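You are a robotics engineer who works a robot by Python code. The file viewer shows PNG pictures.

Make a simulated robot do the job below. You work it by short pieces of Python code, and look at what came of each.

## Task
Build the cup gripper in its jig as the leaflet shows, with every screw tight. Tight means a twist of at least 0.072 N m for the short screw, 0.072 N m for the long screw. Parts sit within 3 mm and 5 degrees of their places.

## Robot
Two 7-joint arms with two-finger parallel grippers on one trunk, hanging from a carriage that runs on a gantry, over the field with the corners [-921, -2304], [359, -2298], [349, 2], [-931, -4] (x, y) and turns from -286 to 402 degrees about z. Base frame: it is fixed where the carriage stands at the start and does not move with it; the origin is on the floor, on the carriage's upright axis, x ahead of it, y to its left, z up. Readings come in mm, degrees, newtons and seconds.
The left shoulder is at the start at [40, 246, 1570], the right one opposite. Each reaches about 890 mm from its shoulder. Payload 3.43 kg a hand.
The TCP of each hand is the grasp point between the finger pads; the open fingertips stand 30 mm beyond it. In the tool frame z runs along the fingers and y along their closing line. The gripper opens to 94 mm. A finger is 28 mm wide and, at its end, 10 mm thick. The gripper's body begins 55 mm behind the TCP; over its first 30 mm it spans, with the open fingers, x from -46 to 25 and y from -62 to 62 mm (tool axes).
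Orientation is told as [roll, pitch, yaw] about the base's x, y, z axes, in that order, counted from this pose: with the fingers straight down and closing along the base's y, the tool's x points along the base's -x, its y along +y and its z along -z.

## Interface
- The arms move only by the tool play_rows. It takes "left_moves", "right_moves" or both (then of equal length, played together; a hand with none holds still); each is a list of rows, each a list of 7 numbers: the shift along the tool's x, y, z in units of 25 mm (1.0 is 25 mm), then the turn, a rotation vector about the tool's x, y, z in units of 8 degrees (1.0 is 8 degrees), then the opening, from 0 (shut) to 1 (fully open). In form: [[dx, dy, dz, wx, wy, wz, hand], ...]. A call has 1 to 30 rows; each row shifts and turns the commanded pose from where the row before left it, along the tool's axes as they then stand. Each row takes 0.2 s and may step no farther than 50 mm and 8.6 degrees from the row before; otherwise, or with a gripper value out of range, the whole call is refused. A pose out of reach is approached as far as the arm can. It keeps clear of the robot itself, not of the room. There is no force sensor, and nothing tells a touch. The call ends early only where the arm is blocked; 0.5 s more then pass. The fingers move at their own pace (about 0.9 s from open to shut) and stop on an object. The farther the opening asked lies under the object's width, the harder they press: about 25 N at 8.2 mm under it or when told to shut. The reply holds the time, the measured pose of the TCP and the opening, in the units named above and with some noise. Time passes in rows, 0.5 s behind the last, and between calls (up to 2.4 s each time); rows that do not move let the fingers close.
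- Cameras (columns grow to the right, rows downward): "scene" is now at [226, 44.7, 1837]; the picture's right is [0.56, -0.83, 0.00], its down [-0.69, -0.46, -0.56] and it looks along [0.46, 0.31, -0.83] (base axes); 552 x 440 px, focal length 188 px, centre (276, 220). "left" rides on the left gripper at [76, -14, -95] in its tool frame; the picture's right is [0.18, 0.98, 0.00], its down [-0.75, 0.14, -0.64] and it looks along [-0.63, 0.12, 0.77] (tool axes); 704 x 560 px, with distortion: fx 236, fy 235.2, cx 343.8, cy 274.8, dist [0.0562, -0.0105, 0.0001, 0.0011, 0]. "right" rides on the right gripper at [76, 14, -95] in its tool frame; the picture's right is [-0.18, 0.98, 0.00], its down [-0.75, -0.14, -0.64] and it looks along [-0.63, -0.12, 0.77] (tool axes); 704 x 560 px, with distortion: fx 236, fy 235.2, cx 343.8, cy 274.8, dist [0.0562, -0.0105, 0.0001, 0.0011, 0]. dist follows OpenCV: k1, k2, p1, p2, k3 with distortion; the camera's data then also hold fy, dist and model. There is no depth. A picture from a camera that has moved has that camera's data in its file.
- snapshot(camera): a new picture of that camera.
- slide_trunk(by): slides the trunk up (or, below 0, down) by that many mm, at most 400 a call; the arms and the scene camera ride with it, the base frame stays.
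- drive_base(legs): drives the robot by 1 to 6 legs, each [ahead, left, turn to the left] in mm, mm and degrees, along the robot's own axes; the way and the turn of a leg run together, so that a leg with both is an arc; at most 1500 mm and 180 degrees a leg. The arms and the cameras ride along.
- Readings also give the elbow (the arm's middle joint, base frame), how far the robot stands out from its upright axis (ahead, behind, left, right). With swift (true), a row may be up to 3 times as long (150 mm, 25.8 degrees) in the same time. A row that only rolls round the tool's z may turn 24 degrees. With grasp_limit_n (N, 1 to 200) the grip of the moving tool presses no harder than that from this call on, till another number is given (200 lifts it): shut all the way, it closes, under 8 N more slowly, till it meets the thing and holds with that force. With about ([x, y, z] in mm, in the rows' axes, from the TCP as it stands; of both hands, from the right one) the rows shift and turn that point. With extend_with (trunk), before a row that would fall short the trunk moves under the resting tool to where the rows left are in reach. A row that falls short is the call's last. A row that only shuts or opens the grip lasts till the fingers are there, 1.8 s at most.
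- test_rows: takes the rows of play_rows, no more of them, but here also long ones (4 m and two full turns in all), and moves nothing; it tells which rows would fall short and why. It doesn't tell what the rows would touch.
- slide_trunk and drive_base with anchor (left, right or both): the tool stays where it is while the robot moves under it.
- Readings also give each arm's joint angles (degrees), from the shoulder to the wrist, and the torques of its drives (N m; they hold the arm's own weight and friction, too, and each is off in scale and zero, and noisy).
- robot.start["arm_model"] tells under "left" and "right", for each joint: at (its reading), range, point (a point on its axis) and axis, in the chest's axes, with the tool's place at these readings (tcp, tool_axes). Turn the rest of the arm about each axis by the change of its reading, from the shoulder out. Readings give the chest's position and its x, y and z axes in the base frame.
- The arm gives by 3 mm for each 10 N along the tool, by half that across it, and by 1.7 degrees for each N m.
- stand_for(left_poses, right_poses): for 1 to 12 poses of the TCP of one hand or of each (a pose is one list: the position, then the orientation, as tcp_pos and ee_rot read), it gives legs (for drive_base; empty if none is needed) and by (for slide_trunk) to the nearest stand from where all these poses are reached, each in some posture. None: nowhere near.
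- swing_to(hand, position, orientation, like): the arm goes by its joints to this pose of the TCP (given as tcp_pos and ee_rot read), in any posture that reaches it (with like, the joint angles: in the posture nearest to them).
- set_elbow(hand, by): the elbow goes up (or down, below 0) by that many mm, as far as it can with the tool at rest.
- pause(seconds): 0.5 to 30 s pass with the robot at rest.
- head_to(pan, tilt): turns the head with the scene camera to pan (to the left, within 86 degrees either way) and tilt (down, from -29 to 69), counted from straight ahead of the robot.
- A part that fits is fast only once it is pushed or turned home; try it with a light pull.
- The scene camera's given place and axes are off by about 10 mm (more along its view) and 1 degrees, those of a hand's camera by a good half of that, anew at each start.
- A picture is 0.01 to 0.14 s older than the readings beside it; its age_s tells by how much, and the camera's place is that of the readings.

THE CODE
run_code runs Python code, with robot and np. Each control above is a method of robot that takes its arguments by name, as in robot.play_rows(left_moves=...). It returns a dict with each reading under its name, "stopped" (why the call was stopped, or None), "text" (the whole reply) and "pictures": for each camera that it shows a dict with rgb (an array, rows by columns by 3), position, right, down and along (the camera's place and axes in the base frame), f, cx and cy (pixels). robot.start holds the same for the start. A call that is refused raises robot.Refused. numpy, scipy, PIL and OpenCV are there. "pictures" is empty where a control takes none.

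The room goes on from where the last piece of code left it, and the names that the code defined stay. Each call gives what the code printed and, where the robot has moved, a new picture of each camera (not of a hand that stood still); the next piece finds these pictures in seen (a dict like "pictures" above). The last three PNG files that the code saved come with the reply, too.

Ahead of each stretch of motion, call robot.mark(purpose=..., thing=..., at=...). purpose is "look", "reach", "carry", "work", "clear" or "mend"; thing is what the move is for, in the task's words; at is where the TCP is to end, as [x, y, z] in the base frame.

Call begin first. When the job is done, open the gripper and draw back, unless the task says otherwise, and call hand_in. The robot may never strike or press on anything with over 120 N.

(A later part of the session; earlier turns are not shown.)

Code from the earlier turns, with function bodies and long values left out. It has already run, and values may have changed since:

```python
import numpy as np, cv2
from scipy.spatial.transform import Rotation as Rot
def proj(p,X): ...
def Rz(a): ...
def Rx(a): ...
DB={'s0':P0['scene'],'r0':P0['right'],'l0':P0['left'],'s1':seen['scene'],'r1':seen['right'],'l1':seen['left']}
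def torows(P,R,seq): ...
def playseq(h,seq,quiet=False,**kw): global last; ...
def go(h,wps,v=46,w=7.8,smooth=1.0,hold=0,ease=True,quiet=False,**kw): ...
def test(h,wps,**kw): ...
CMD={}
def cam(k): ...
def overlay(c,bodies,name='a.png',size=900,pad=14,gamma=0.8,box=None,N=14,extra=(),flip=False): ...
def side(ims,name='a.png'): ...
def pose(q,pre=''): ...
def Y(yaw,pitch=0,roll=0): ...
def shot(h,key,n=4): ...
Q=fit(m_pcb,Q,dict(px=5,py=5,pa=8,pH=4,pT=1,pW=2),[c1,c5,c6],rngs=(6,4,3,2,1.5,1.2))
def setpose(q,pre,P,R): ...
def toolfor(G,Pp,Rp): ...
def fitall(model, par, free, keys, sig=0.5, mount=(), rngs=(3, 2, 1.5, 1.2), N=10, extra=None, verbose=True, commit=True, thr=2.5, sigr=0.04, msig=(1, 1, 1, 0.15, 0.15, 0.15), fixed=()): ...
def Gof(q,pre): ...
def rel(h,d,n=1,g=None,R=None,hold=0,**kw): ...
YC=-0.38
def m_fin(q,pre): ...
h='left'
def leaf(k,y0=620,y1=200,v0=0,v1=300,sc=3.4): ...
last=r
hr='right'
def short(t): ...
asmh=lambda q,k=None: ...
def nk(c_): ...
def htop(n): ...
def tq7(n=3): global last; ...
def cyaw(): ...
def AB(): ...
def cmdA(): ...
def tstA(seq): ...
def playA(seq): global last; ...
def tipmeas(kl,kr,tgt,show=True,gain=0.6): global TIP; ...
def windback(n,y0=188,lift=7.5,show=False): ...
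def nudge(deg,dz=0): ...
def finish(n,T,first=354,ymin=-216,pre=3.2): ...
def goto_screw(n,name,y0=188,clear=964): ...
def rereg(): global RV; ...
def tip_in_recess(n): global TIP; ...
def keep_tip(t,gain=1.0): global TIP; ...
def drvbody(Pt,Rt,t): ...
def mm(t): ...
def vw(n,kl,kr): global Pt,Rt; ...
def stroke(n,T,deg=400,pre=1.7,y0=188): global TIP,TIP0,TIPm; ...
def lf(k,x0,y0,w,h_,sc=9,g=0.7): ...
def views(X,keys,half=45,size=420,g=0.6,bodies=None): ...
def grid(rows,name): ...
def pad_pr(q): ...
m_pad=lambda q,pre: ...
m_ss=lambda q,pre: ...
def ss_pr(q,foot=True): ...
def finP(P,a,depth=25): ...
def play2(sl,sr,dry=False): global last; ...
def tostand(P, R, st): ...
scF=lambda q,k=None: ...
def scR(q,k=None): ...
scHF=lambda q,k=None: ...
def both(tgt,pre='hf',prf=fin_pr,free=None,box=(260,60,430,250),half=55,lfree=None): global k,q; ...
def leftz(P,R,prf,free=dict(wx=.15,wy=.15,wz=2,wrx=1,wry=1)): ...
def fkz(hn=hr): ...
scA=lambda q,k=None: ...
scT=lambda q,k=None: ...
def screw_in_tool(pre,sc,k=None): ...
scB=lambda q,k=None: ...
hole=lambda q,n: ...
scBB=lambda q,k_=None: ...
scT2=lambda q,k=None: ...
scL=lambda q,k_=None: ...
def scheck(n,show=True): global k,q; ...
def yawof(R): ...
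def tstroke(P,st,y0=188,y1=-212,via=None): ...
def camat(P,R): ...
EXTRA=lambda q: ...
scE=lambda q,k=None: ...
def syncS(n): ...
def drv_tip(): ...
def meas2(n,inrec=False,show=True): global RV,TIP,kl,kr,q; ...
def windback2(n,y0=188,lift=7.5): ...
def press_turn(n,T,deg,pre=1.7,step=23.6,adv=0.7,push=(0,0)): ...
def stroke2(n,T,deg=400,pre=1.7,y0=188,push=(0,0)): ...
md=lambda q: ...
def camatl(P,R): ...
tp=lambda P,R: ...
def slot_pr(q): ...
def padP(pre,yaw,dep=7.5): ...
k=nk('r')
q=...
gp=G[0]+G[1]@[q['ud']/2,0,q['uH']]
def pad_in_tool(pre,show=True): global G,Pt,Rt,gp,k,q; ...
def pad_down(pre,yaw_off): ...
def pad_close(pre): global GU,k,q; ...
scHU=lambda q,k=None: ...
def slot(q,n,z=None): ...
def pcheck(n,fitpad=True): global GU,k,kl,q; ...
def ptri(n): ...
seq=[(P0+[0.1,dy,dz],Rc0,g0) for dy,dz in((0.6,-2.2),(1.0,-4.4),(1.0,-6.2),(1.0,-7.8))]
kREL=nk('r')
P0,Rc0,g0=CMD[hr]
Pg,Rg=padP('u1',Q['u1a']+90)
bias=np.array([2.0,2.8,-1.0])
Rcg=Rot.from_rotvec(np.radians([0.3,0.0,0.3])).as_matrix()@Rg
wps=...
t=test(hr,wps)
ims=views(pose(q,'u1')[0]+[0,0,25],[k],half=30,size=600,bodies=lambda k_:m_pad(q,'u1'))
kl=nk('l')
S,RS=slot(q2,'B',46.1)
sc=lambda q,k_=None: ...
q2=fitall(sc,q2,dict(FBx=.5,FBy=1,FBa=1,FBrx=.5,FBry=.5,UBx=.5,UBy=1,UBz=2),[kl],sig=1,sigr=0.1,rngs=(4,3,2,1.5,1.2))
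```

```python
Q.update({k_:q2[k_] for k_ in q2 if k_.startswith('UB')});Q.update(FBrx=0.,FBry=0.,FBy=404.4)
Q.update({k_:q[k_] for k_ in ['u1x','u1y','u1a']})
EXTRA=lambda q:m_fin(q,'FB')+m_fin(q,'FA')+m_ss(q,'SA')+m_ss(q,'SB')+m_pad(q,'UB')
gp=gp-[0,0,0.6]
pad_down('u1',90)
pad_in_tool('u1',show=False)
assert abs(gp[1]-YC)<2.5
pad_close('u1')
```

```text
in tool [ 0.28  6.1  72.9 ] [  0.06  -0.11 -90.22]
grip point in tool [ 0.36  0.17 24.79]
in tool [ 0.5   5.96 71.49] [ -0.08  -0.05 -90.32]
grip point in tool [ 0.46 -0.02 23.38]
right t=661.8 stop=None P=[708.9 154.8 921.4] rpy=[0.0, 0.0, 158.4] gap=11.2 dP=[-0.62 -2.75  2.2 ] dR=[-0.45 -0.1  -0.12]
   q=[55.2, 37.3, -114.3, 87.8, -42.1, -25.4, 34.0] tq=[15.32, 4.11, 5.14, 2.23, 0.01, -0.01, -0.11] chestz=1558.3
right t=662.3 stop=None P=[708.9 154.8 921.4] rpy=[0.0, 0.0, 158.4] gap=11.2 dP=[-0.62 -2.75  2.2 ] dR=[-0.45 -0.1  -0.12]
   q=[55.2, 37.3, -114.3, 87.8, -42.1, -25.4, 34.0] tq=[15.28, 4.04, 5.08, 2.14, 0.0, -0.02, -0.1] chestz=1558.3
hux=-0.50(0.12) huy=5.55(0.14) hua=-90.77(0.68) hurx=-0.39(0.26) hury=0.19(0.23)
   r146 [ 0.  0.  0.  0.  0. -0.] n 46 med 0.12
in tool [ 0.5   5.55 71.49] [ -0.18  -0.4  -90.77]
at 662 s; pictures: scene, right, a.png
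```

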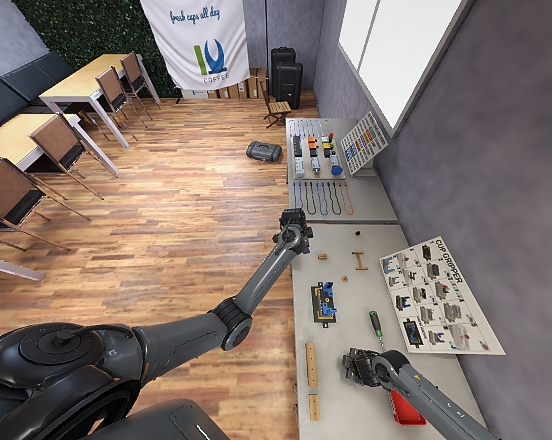

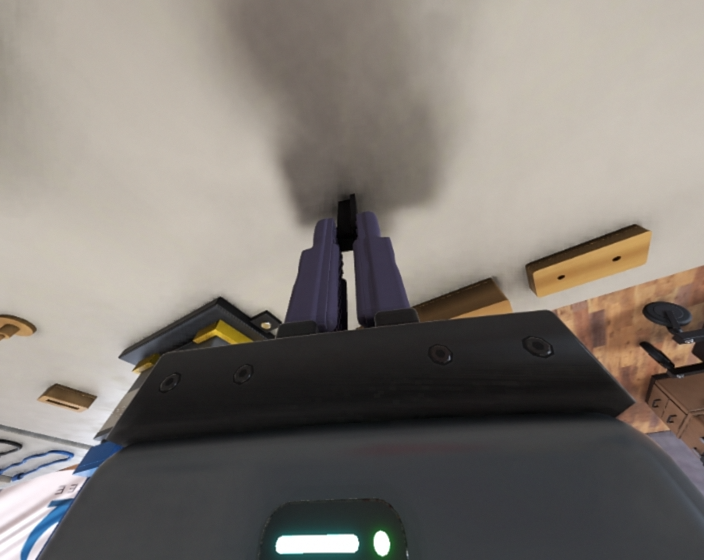

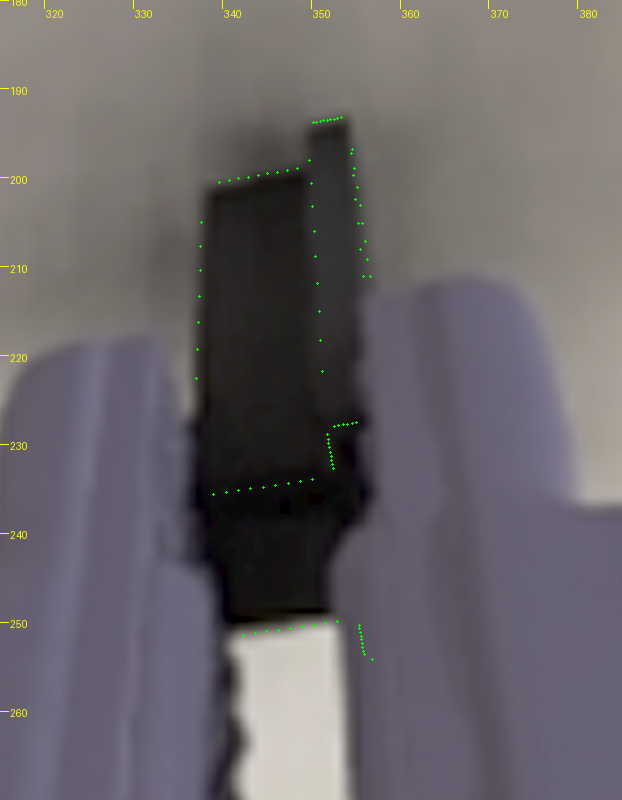

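```python
Q['hua']=-90.2;GU=Gof(Q,'hu')
SA_,RS=slot(Q,'A');Pt1,Rt1=toolfor(GU,SA_+[0,0,8],Rz(Q['FAa']));print(SA_,Pt1,yawof(Rt1))
Rc1=Rot.from_rotvec(np.radians([0.15,0.0,0.0])).as_matrix()@Rt1
P0,Rc0,g0=CMD[hr];bias=np.array([0.6,2.0,0.3])
robot.mark(purpose='carry',thing='second pad',at=[float(x) for x in Pt1-[0,0,47]])
wps=[(P0+[0,0,25],Rc0,g0,20),(np.array([695,200,1060.]),Y(165),g0),(np.array([668,280,1116.]),Y(174),g0),(Pt1+bias+[2,-8,9],Rc1,g0,30),(Pt1+bias,Rc1,g0,15)]
t=test(hr,wps);assert 'every row' in t['text']
go(hr,wps,hold=1,smooth=0.5)
e,dR=pcheck('A');e2,q2=ptri('A')
```

```text
[ 646.27  329.72 1024.93] [ 646.14  335.76 1104.38] 178.60709393876039
10 rows: every row is in reach
right t=664.8 stop=None P=[ 646.5  335.7 1104.5] rpy=[0.6, -0.1, 178.2] gap=11.2 dP=[-0.24 -2.06 -0.18] dR=[-0.36 -0.08 -0.41]
   q=[75.6, 18.7, -104.0, 86.8, -71.0, -12.0, 36.4] tq=[20.96, 0.21, 7.78, 1.16, 0.08, -0.08, -0.08] chestz=1559.4
pad-slot [ 0.57 -1.14  8.31] rot [-0.62 -0.07 -0.07] cmd-tool [0.36 2.55 0.05] read-tool [ 0.11  0.49 -0.14] tq [20.96, 0.21, 7.78, 1.16] finger [631.86 358.75 939.92] [88.28, 0.21, -0.17]
triangulated pad-slot [ 0.81 -1.26  8.86]
at 665 s; pictures: scene, right, a.png
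```

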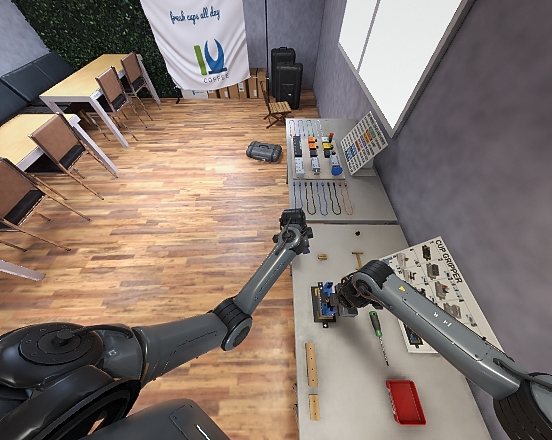

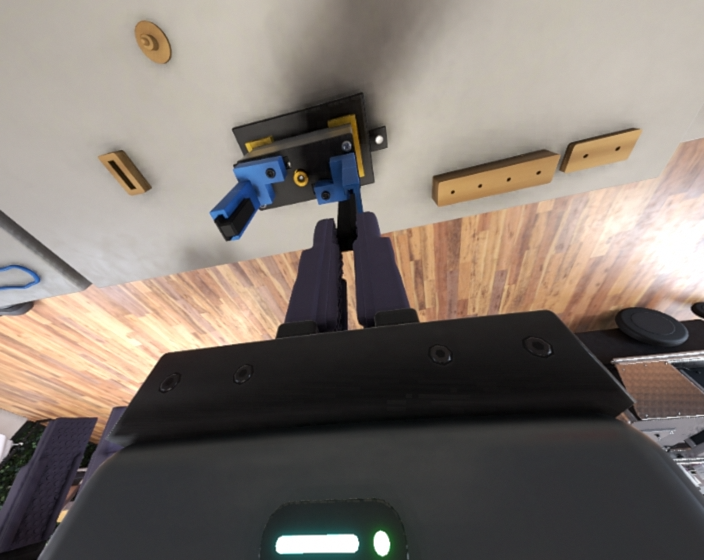

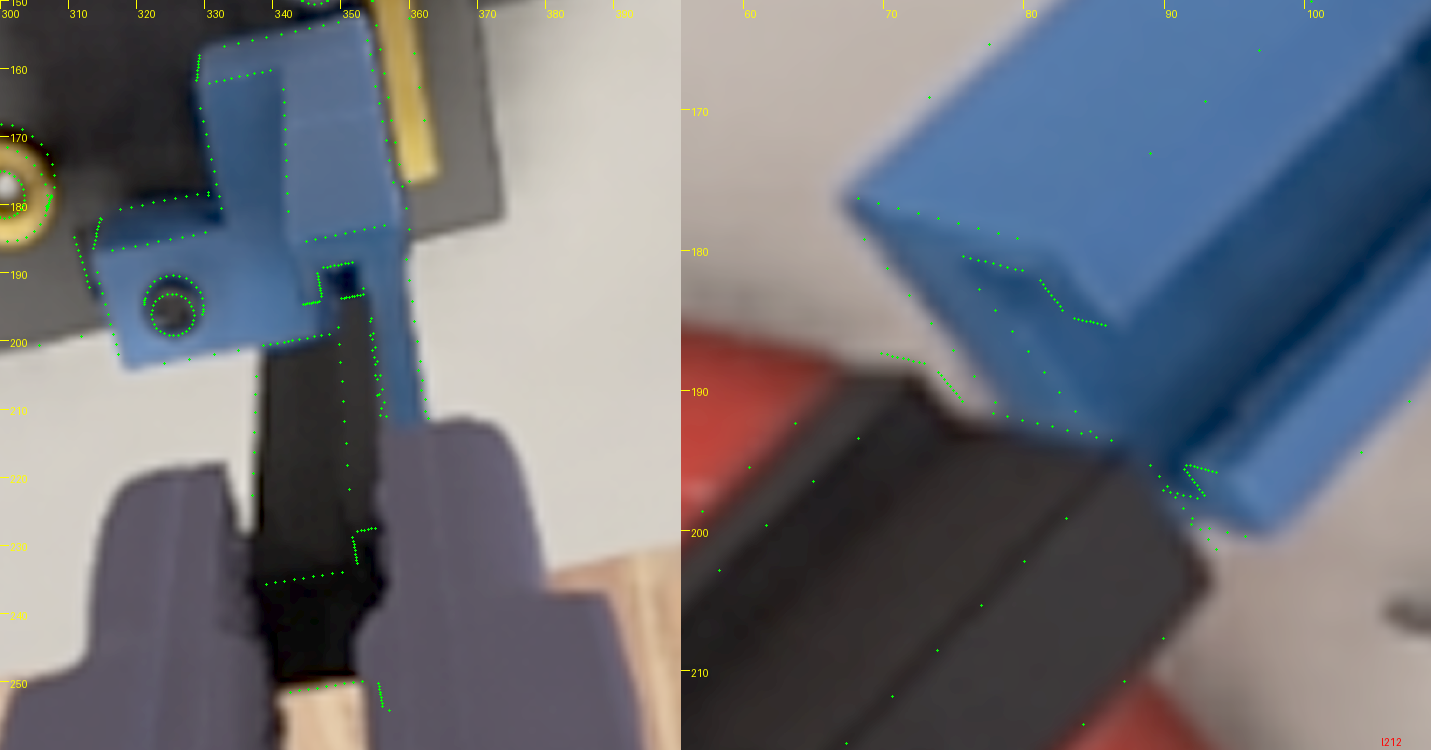

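```python
rel(hr,(-0.7,1.15,-6.6),2,R=Rx(0.3)@CMD[hr][1],hold=2,quiet=True)
e,dR=pcheck('A',fitpad=False);e2,q2=ptri('A')
```

```text
pad-slot [-0.58  0.69  1.99] rot [-0.15 -0.05 -0.02] cmd-tool [ 0.65  2.58 -0.26] read-tool [0.3  1.96 0.05] tq [21.21, 0.38, 7.73, 1.2] finger [631.95 358.74 939.92] [88.2, 0.25, -0.15]
triangulated pad-slot [-0.51  0.83  2.2 ]
at 666 s; pictures: scene, right, a.png
```

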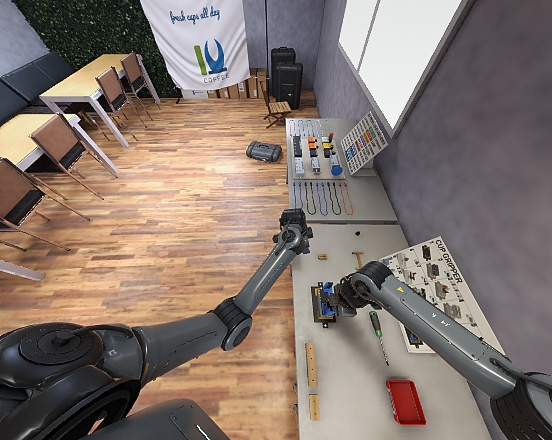

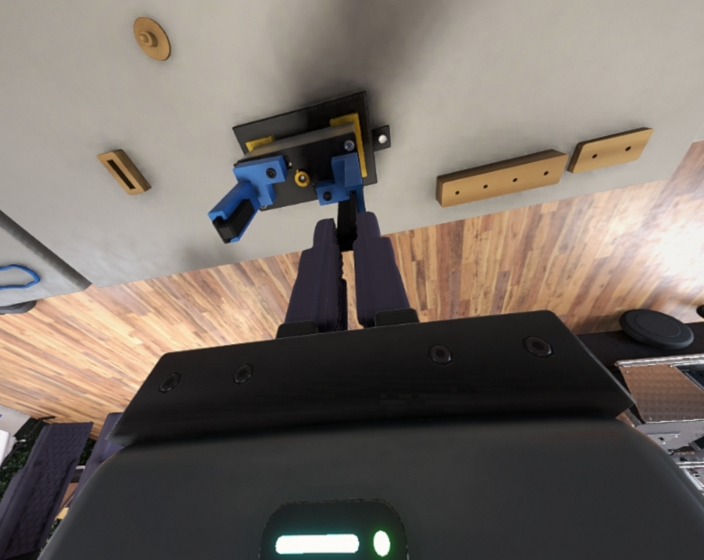

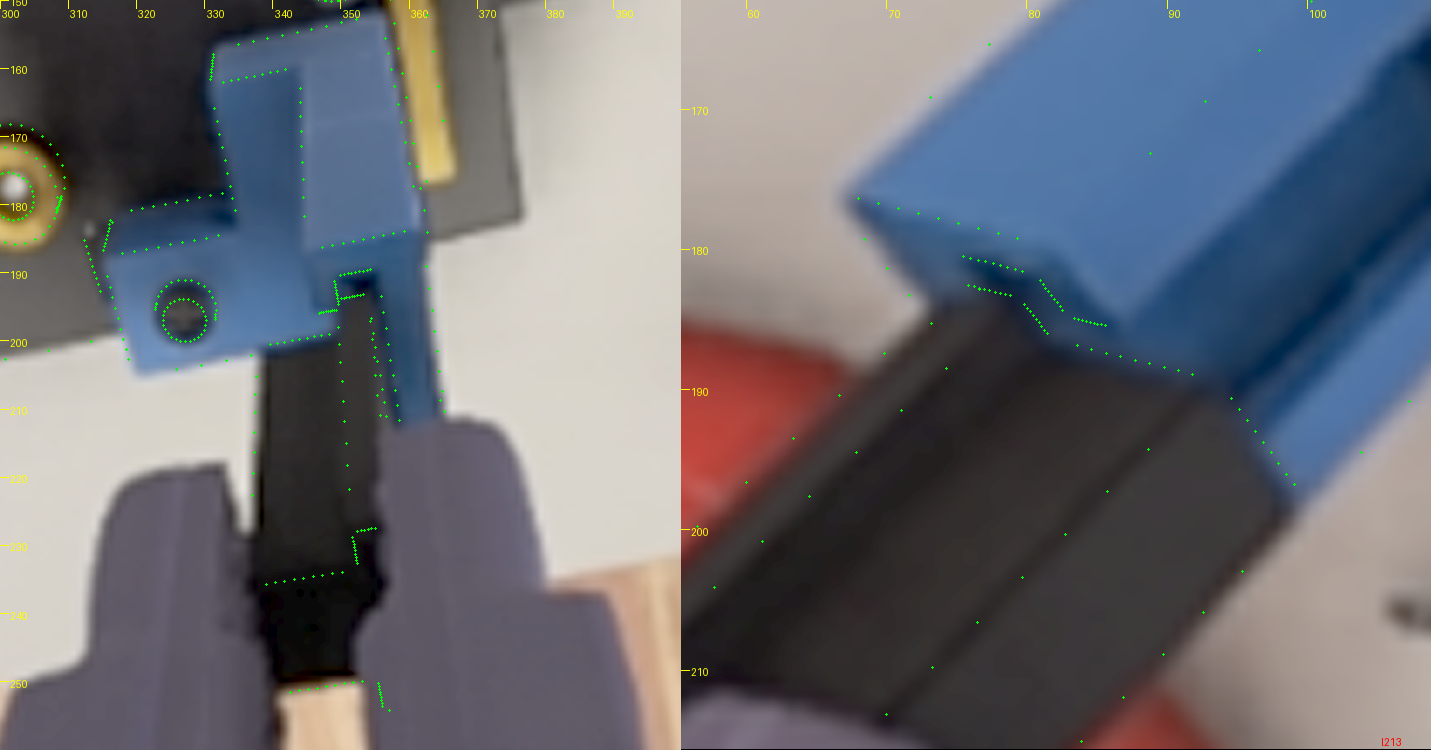

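```python
P0,Rc0,g0=CMD[hr];c_=np.array([0.35,-0.7,0])
seq=[(P0+c_+[0,0,dz],Rc0,g0) for dz in(-0.6,-2.0,-3.8,-5.6)]
playseq(hr,seq+[seq[-1]],quiet=True)
e,dR=pcheck('A',fitpad=False)
```

```text
pad-slot [-0.49  0.63 -3.78] rot [-0.07 -0.01 -0.05] cmd-tool [ 0.89  1.87 -0.14] read-tool [ 0.99  2.06 -0.52] tq [21.04, -0.91, 7.55, 0.95] finger [631.93 358.71 939.92] [88.19, 0.17, -0.15]
at 667 s; pictures: scene, right, a.png
```

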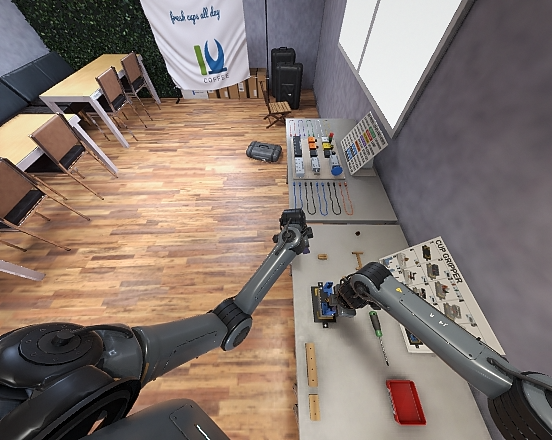

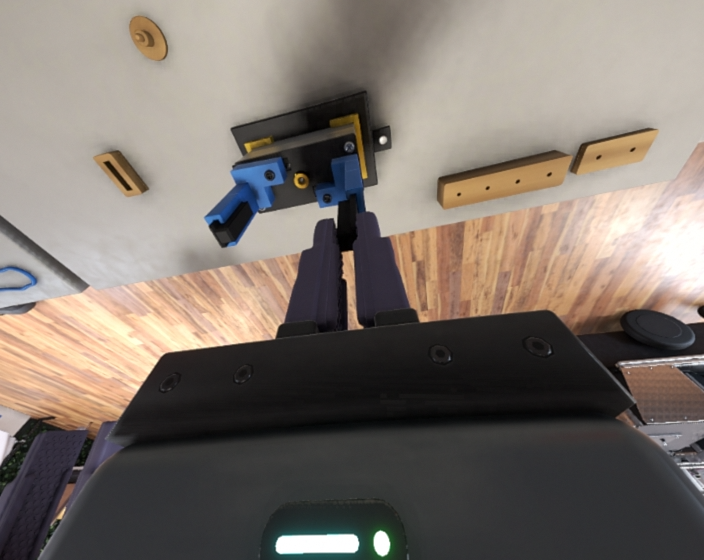

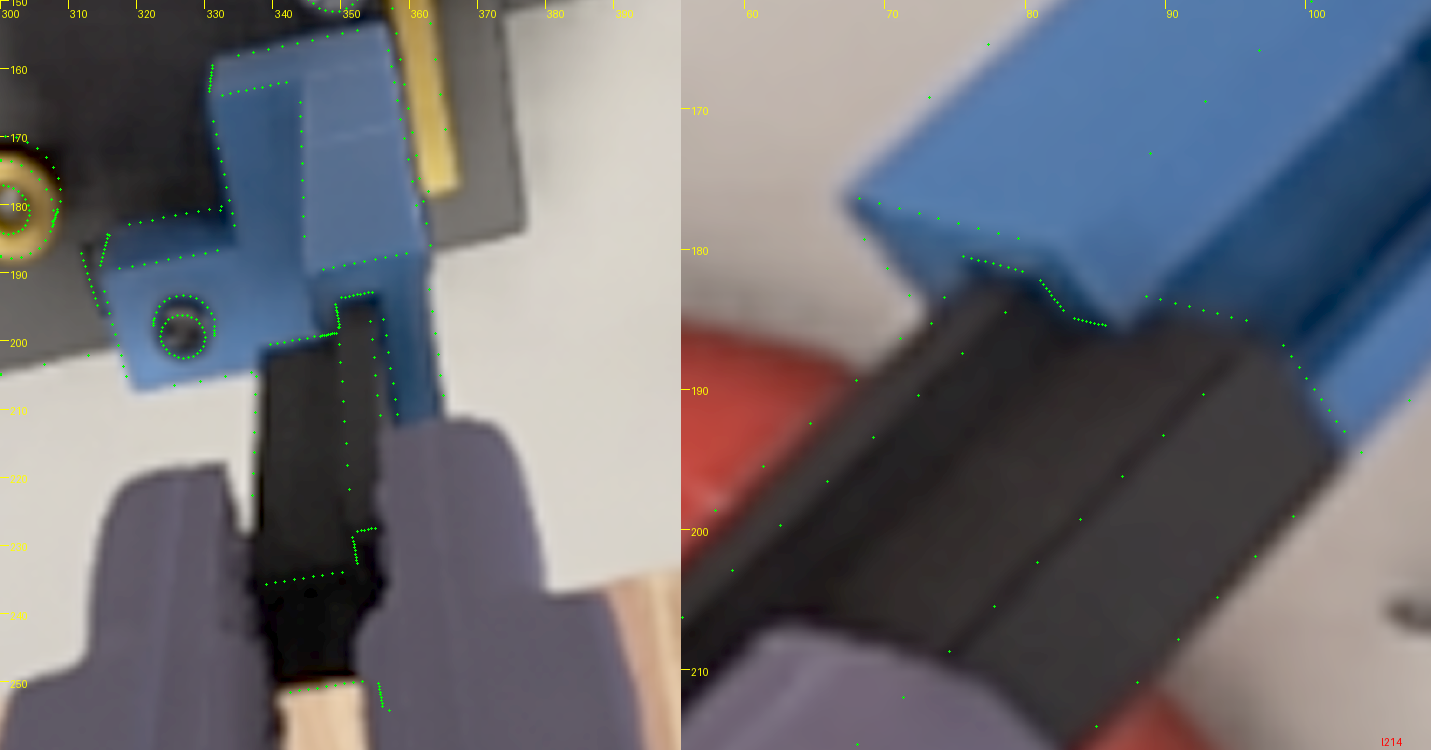

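```python
P0,Rc0,g0=CMD[hr]
seq=[(P0+[0.3,-0.6,dz],Rc0,g0) for dz in(-3,-8,-14,-20,-26,-30.5,-33.5,-35.7,-37.5)]
playseq(hr,seq+[seq[-1]],quiet=True)
e,dR=pcheck('A',fitpad=False)
```

```text
pad-slot [ -0.45   0.01 -39.77] rot [-0.67 -0.88 -0.19] cmd-tool [-0.09  2.76 -1.17] read-tool [ 0.51  0.55 -0.25] tq [19.36, -0.28, 6.51, 0.88] finger [632.08 358.47 939.92] [88.28, 0.69, 0.63]
at 669 s; pictures: scene, right, a.png
```

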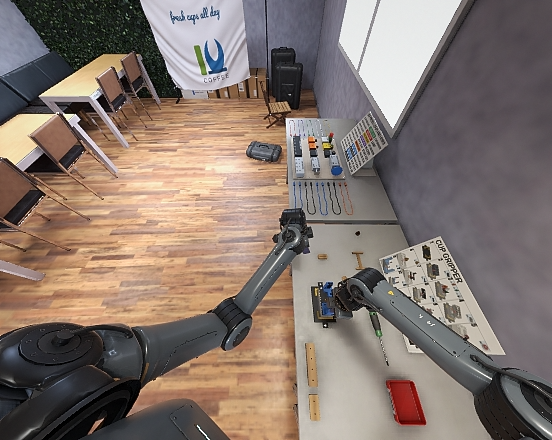

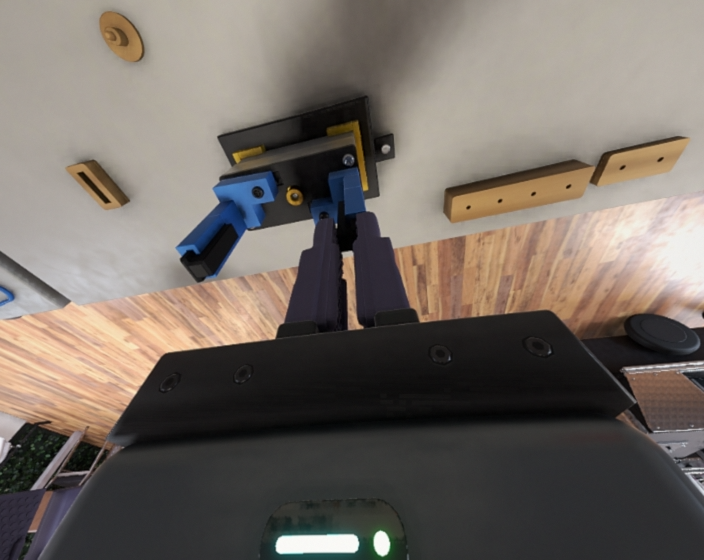

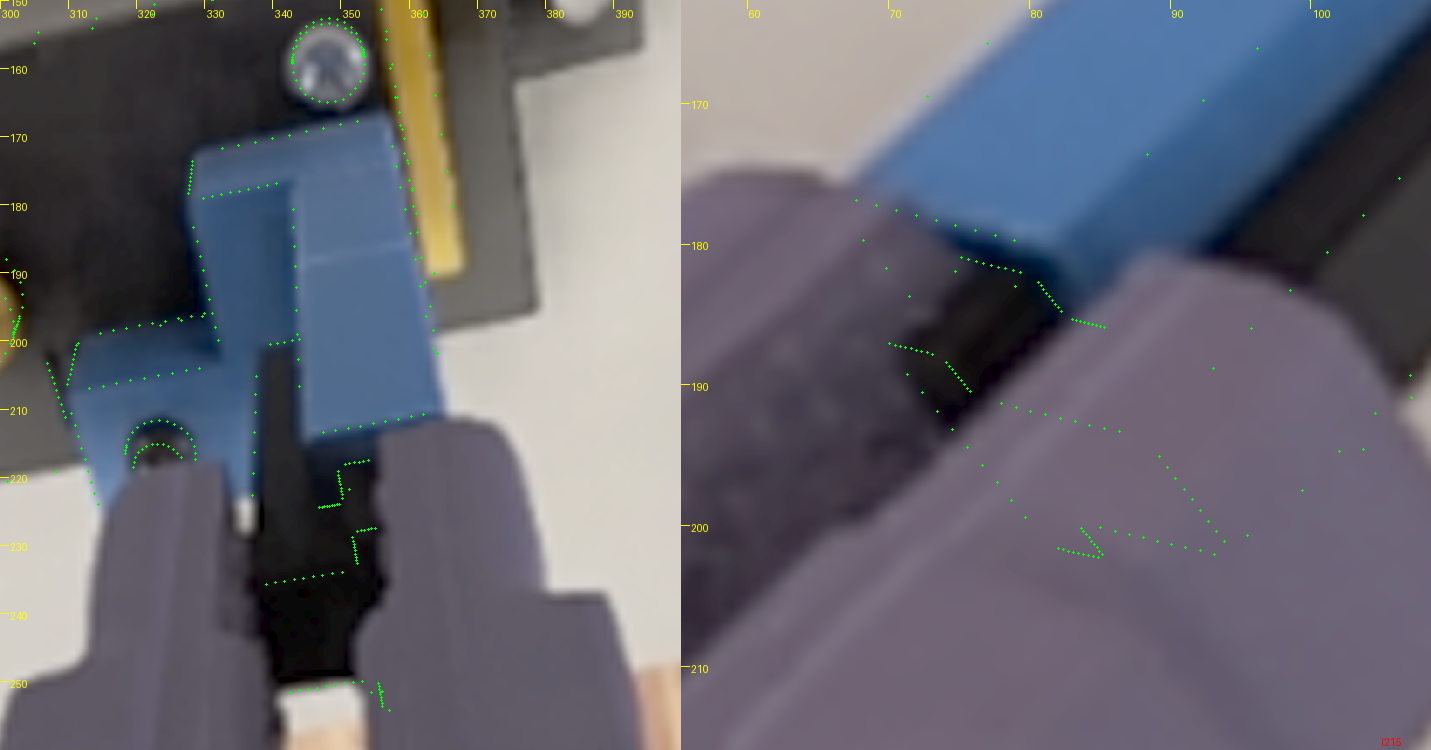

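```python
robot.mark(purpose='work',thing='second pad',at=[float(x) for x in CMD[hr][0]])
rel(hr,(0,0,-3.4),2,hold=1,quiet=True)
e,dR=pcheck('A',fitpad=False)
```

```text
pad-slot [ -0.55   0.15 -39.81] rot [-0.79 -0.98 -0.21] cmd-tool [-0.26  2.27 -4.46] read-tool [ 0.45  0.56 -0.24] tq [16.6, -0.65, 5.15, 0.54] finger [632.   358.75 939.92] [88.35, 0.72, 0.79]
at 670 s; pictures: scene, a.png
```

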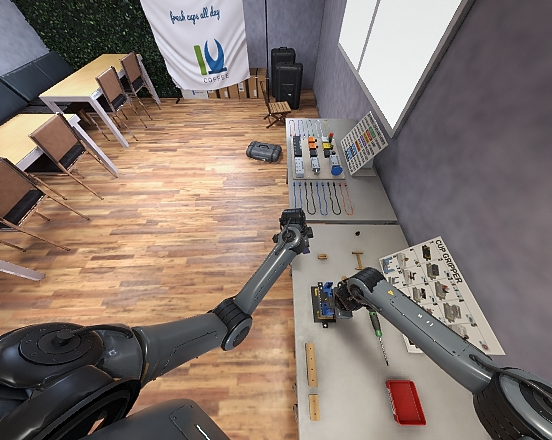

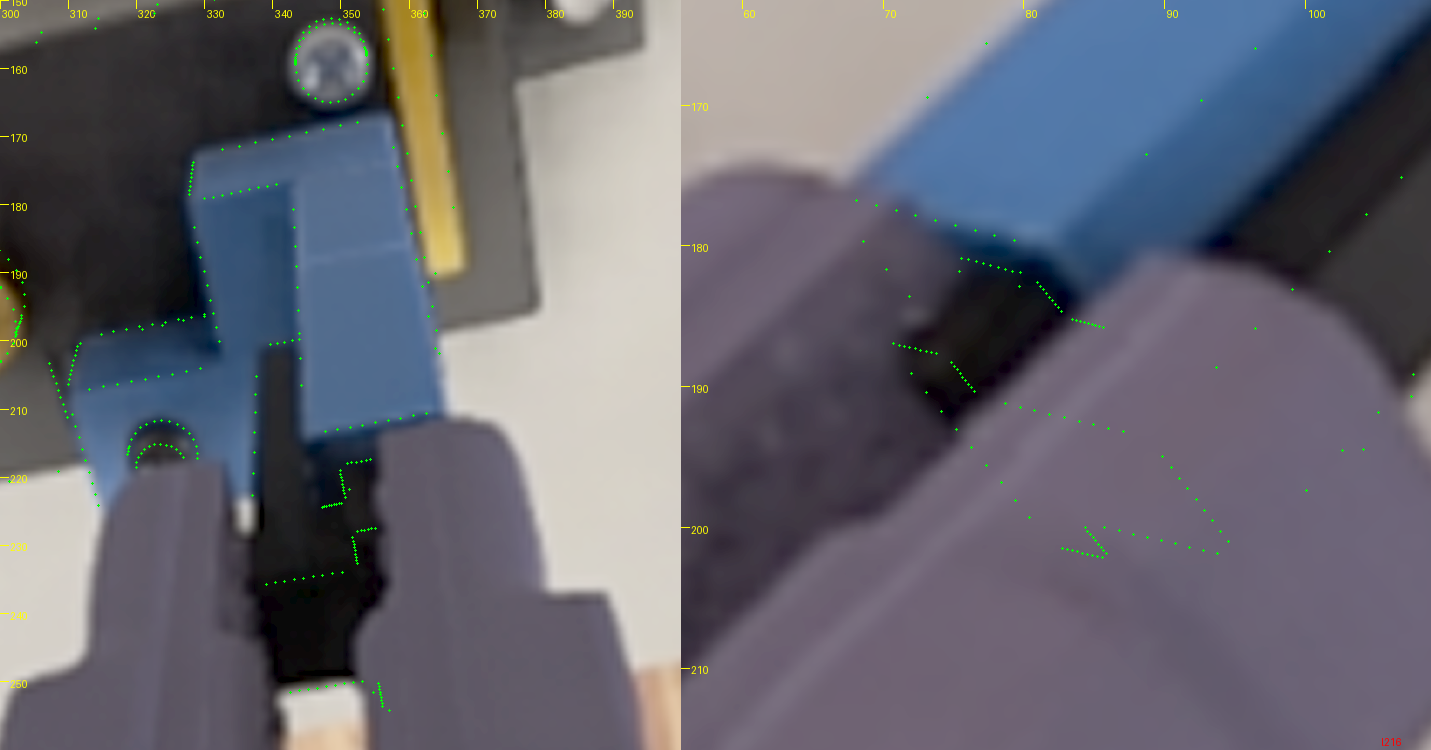

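```python
rel(hr,(0,0,6.5),2,hold=1,quiet=True)
e,dR=pcheck('A',fitpad=False)
```

```text
pad-slot [ -0.38  -0.17 -39.36] rot [-0.18 -0.12 -0.  ] cmd-tool [1.05 2.49 1.15] read-tool [-0.15  1.48  0.77] tq [21.0, 0.09, 7.38, 1.13] finger [631.9  358.63 939.92] [88.13, 0.34, -0.07]
at 670 s; pictures: scene, a.png
```

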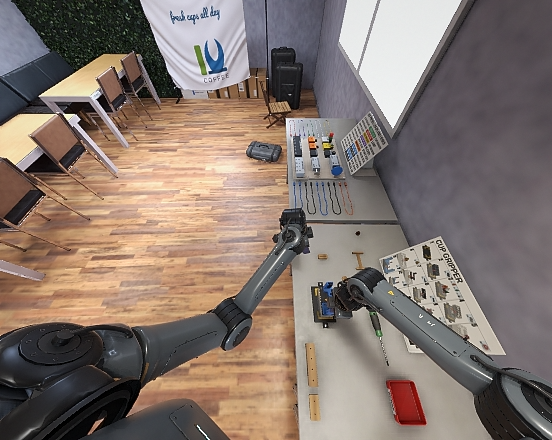

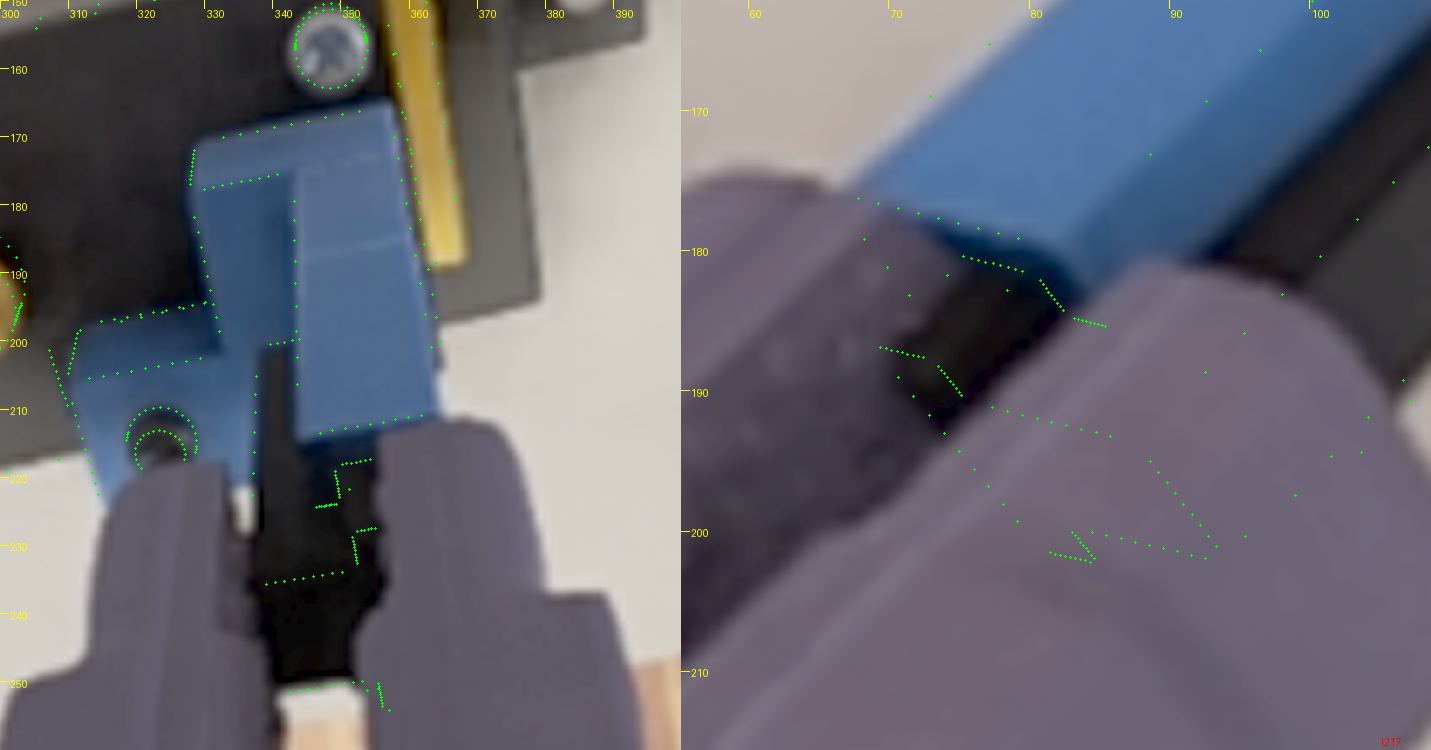

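```python
import inspect
e0,_=pcheck('A',fitpad=False)
robot.mark(purpose='work',thing='second pad',at=[647,337,1060])
rel(hr,[0,0,2.5],n=2,hold=2)
e1,_=pcheck('A',fitpad=False)
print(e1-e0)
```

```text
pad-slot [ -0.35  -0.23 -39.41] rot [-0.12 -0.06 -0.04] cmd-tool [1.08 2.47 1.15] read-tool [-0.11  1.46  0.77] tq [21.0, 0.09, 7.38, 1.13] finger [631.93 358.6  939.92] [88.16, 0.28, -0.13]
right t=671.3 stop=None P=[ 646.9  335.7 1060.8] rpy=[0.2, -0.2, 178.3] gap=11.2 dP=[ 0.21 -1.91  0.22] dR=[-0.26  0.01 -0.31]
   q=[72.3, 16.8, -107.2, 81.6, -65.5, -13.2, 33.1] tq=[21.16, -0.58, 7.3, 0.91, -0.02, -0.02, -0.12] chestz=1556.8
pad-slot [ -0.34  -0.25 -36.41] rot [ 0.03 -0.01 -0.09] cmd-tool [1.14 2.28 0.56] read-tool [1.35 0.37 0.78] tq [21.16, -0.58, 7.3, 0.91] finger [631.85 358.59 939.92] [88.15, 0.13, -0.16]
[ 0.01 -0.02  3.  ]
at 671 s; pictures: scene, right, a.png
```

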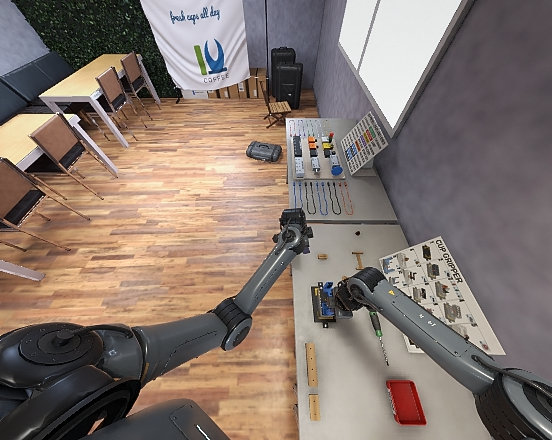

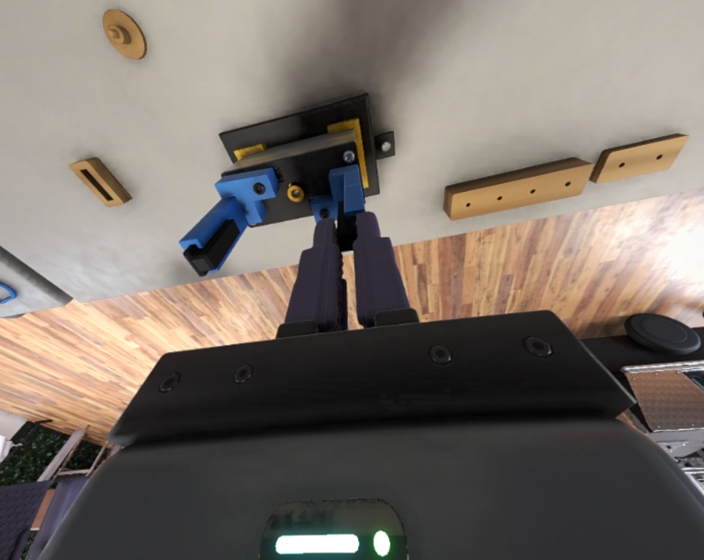

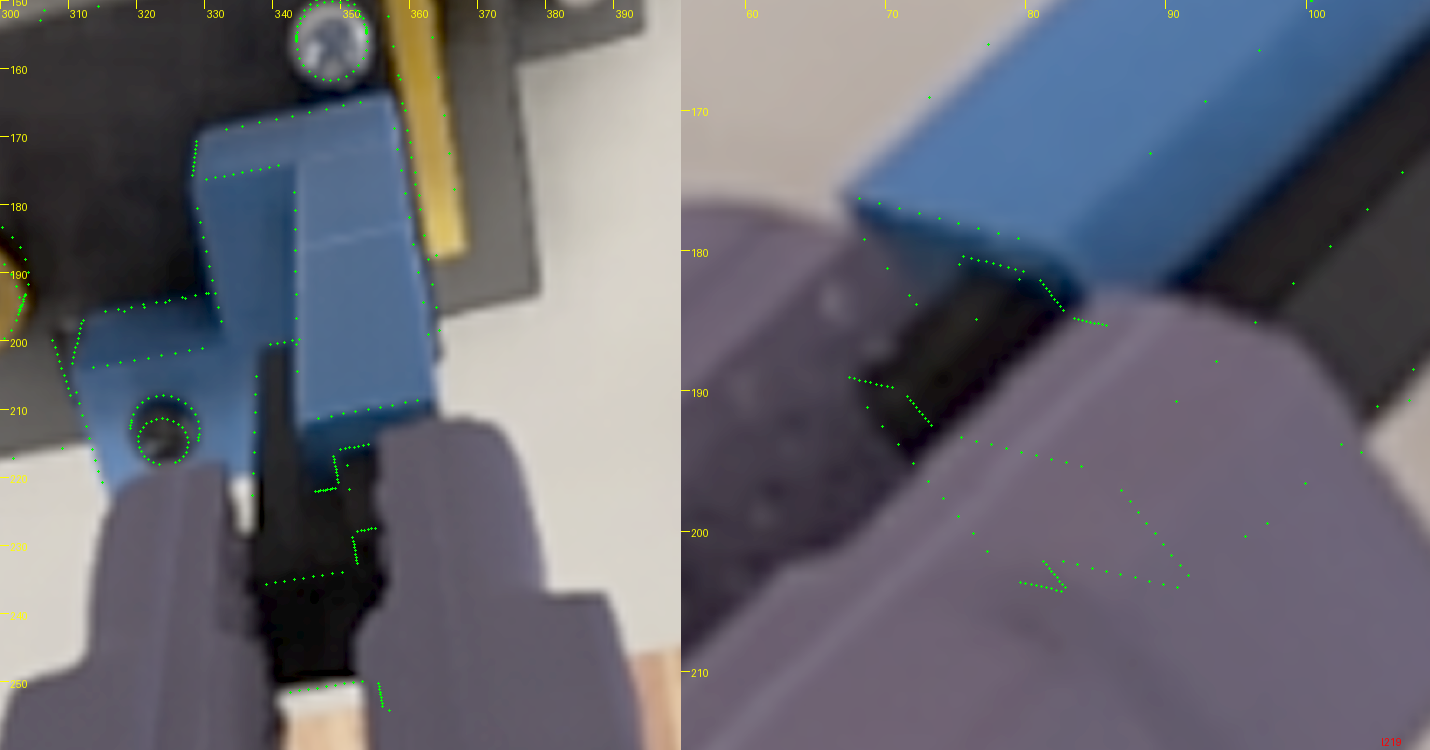

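```python
import os,glob,time
print(os.getcwd())
fs=sorted(glob.glob('*.png'),key=os.path.getmtime)
print([(f,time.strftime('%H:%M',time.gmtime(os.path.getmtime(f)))) for f in fs])
print(list(DB.keys())[:60])
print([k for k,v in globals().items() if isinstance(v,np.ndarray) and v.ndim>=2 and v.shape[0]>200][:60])
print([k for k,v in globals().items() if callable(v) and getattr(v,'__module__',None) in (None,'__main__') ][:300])
```

```text
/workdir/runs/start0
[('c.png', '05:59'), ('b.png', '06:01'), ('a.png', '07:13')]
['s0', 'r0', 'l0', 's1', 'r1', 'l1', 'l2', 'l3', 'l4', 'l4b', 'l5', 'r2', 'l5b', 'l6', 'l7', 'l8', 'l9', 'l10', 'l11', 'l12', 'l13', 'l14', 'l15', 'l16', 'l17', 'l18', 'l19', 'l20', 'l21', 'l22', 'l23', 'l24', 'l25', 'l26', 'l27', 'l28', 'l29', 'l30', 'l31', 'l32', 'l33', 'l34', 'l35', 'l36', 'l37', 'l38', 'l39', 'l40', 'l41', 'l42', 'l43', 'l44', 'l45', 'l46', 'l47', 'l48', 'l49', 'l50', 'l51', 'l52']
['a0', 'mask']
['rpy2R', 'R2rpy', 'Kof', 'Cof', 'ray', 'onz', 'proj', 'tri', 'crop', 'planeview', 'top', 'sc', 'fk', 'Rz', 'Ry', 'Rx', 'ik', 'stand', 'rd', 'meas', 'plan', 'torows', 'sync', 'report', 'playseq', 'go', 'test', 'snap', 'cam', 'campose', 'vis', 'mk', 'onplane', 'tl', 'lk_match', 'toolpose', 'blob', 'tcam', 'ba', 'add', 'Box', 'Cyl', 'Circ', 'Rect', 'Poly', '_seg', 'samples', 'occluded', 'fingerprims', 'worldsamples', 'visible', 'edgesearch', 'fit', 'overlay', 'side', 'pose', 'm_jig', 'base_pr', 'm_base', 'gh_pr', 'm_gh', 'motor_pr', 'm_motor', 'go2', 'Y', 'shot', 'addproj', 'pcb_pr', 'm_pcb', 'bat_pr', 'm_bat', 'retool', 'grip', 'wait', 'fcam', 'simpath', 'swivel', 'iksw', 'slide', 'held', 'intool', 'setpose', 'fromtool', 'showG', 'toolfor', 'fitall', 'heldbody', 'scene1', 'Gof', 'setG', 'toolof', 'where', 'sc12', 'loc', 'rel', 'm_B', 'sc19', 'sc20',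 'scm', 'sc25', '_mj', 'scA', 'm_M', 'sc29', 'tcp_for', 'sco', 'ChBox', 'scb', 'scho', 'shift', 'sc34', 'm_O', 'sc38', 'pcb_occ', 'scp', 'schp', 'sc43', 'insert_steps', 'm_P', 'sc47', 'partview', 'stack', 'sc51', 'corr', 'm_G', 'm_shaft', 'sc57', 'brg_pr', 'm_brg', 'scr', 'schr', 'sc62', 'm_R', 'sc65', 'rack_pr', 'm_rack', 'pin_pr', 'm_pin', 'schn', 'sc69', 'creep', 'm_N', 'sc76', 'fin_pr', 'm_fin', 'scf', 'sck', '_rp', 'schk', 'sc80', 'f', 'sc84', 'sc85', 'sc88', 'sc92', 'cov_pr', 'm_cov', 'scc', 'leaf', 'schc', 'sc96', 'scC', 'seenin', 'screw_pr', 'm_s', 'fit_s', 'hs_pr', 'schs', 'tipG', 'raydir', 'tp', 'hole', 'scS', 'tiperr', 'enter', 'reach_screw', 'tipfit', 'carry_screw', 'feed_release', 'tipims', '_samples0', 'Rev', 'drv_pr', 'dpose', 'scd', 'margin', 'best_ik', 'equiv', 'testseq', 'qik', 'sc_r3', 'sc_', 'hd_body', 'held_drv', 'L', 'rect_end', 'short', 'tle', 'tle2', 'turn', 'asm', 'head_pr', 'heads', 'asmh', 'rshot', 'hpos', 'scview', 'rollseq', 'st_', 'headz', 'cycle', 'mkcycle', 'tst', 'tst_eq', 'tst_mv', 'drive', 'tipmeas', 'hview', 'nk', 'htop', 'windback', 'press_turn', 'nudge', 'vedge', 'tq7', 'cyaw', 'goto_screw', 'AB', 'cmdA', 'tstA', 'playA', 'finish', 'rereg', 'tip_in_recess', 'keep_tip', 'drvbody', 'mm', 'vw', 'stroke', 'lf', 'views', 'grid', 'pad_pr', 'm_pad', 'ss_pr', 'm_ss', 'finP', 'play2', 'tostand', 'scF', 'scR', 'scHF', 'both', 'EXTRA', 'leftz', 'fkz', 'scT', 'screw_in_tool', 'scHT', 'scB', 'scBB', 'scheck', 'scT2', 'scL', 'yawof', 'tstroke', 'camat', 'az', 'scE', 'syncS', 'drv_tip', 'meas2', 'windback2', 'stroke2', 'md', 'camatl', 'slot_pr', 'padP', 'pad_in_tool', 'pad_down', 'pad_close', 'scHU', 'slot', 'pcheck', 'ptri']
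at 671 s; pictures: none, as the robot has not moved
```

```python
top_=np.array([1141,0,1104.]);bot=np.array([985,0,853.]);Vv=(bot-top_);Vv/=np.linalg.norm(Vv)
def res(k,y,v):
    c=cam(k);X=top_+[0,y,0]+Vv*v
    pts=np.array([X,X+[0,-1,0],X+Vv])
    d=X-np.array(c['position'])
    if d@np.array(c['along'])/np.linalg.norm(d)<0.45: return 0
    u=proj(c,pts);H,W=c['rgb'].shape[:2]
    if not(5<u[0,0]<W-5 and 5<u[0,1]<H-5): return 0
    if k[0] in 'lr' and u[0,1]>330: return 0
    J=np.array([u[1]-u[0],u[2]-u[0]]);return np.linalg.svd(J)[1][-1]
out=[]
for k_ in DB:
    try: out.append((round(float(res(k_,280,240)),2),round(float(res(k_,410,150)),2),k_))
    except Exception as e: pass
print(sorted(out)[::-1][:12]);print(sorted(out,key=lambda t:-t[1])[:12])
b1=sorted(out)[::-1][0][2];b2=sorted(out,key=lambda t:-t[1])[0][2]
leaf(b1).save('a.png');leaf(b2).save('b.png')
```

```text
[(2.09, 0.0, 'r4'), (2.08, 0.0, 'r130'), (2.07, 0.0, 'r132'), (2.07, 0.0, 'r131'), (1.65, 0.0, 'r129'), (1.57, 0.0, 'r5'), (1.49, 1.17, 'l4'), (1.48, 1.17, 'l4b'), (1.47, 0.0, 'r3'), (0.95, 0.0, 'l123'), (0.95, 0.0, 'l122'), (0.88, 0.0, 'l137')]
[(0.0, 1.32, 'l24'), (0.0, 1.22, 'l3'), (1.49, 1.17, 'l4'), (1.48, 1.17, 'l4b'), (0.0, 1.06, 'l20'), (0.56, 0.89, 'l190'), (0.53, 0.84, 'l158'), (0.55, 0.52, 'l2'), (0.4, 0.38, 'l206'), (0.4, 0.38, 'l207'), (0.4, 0.38, 'l208'), (0.4, 0.38, 'l209')]
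at 671 s; pictures: a.png, b.png
```

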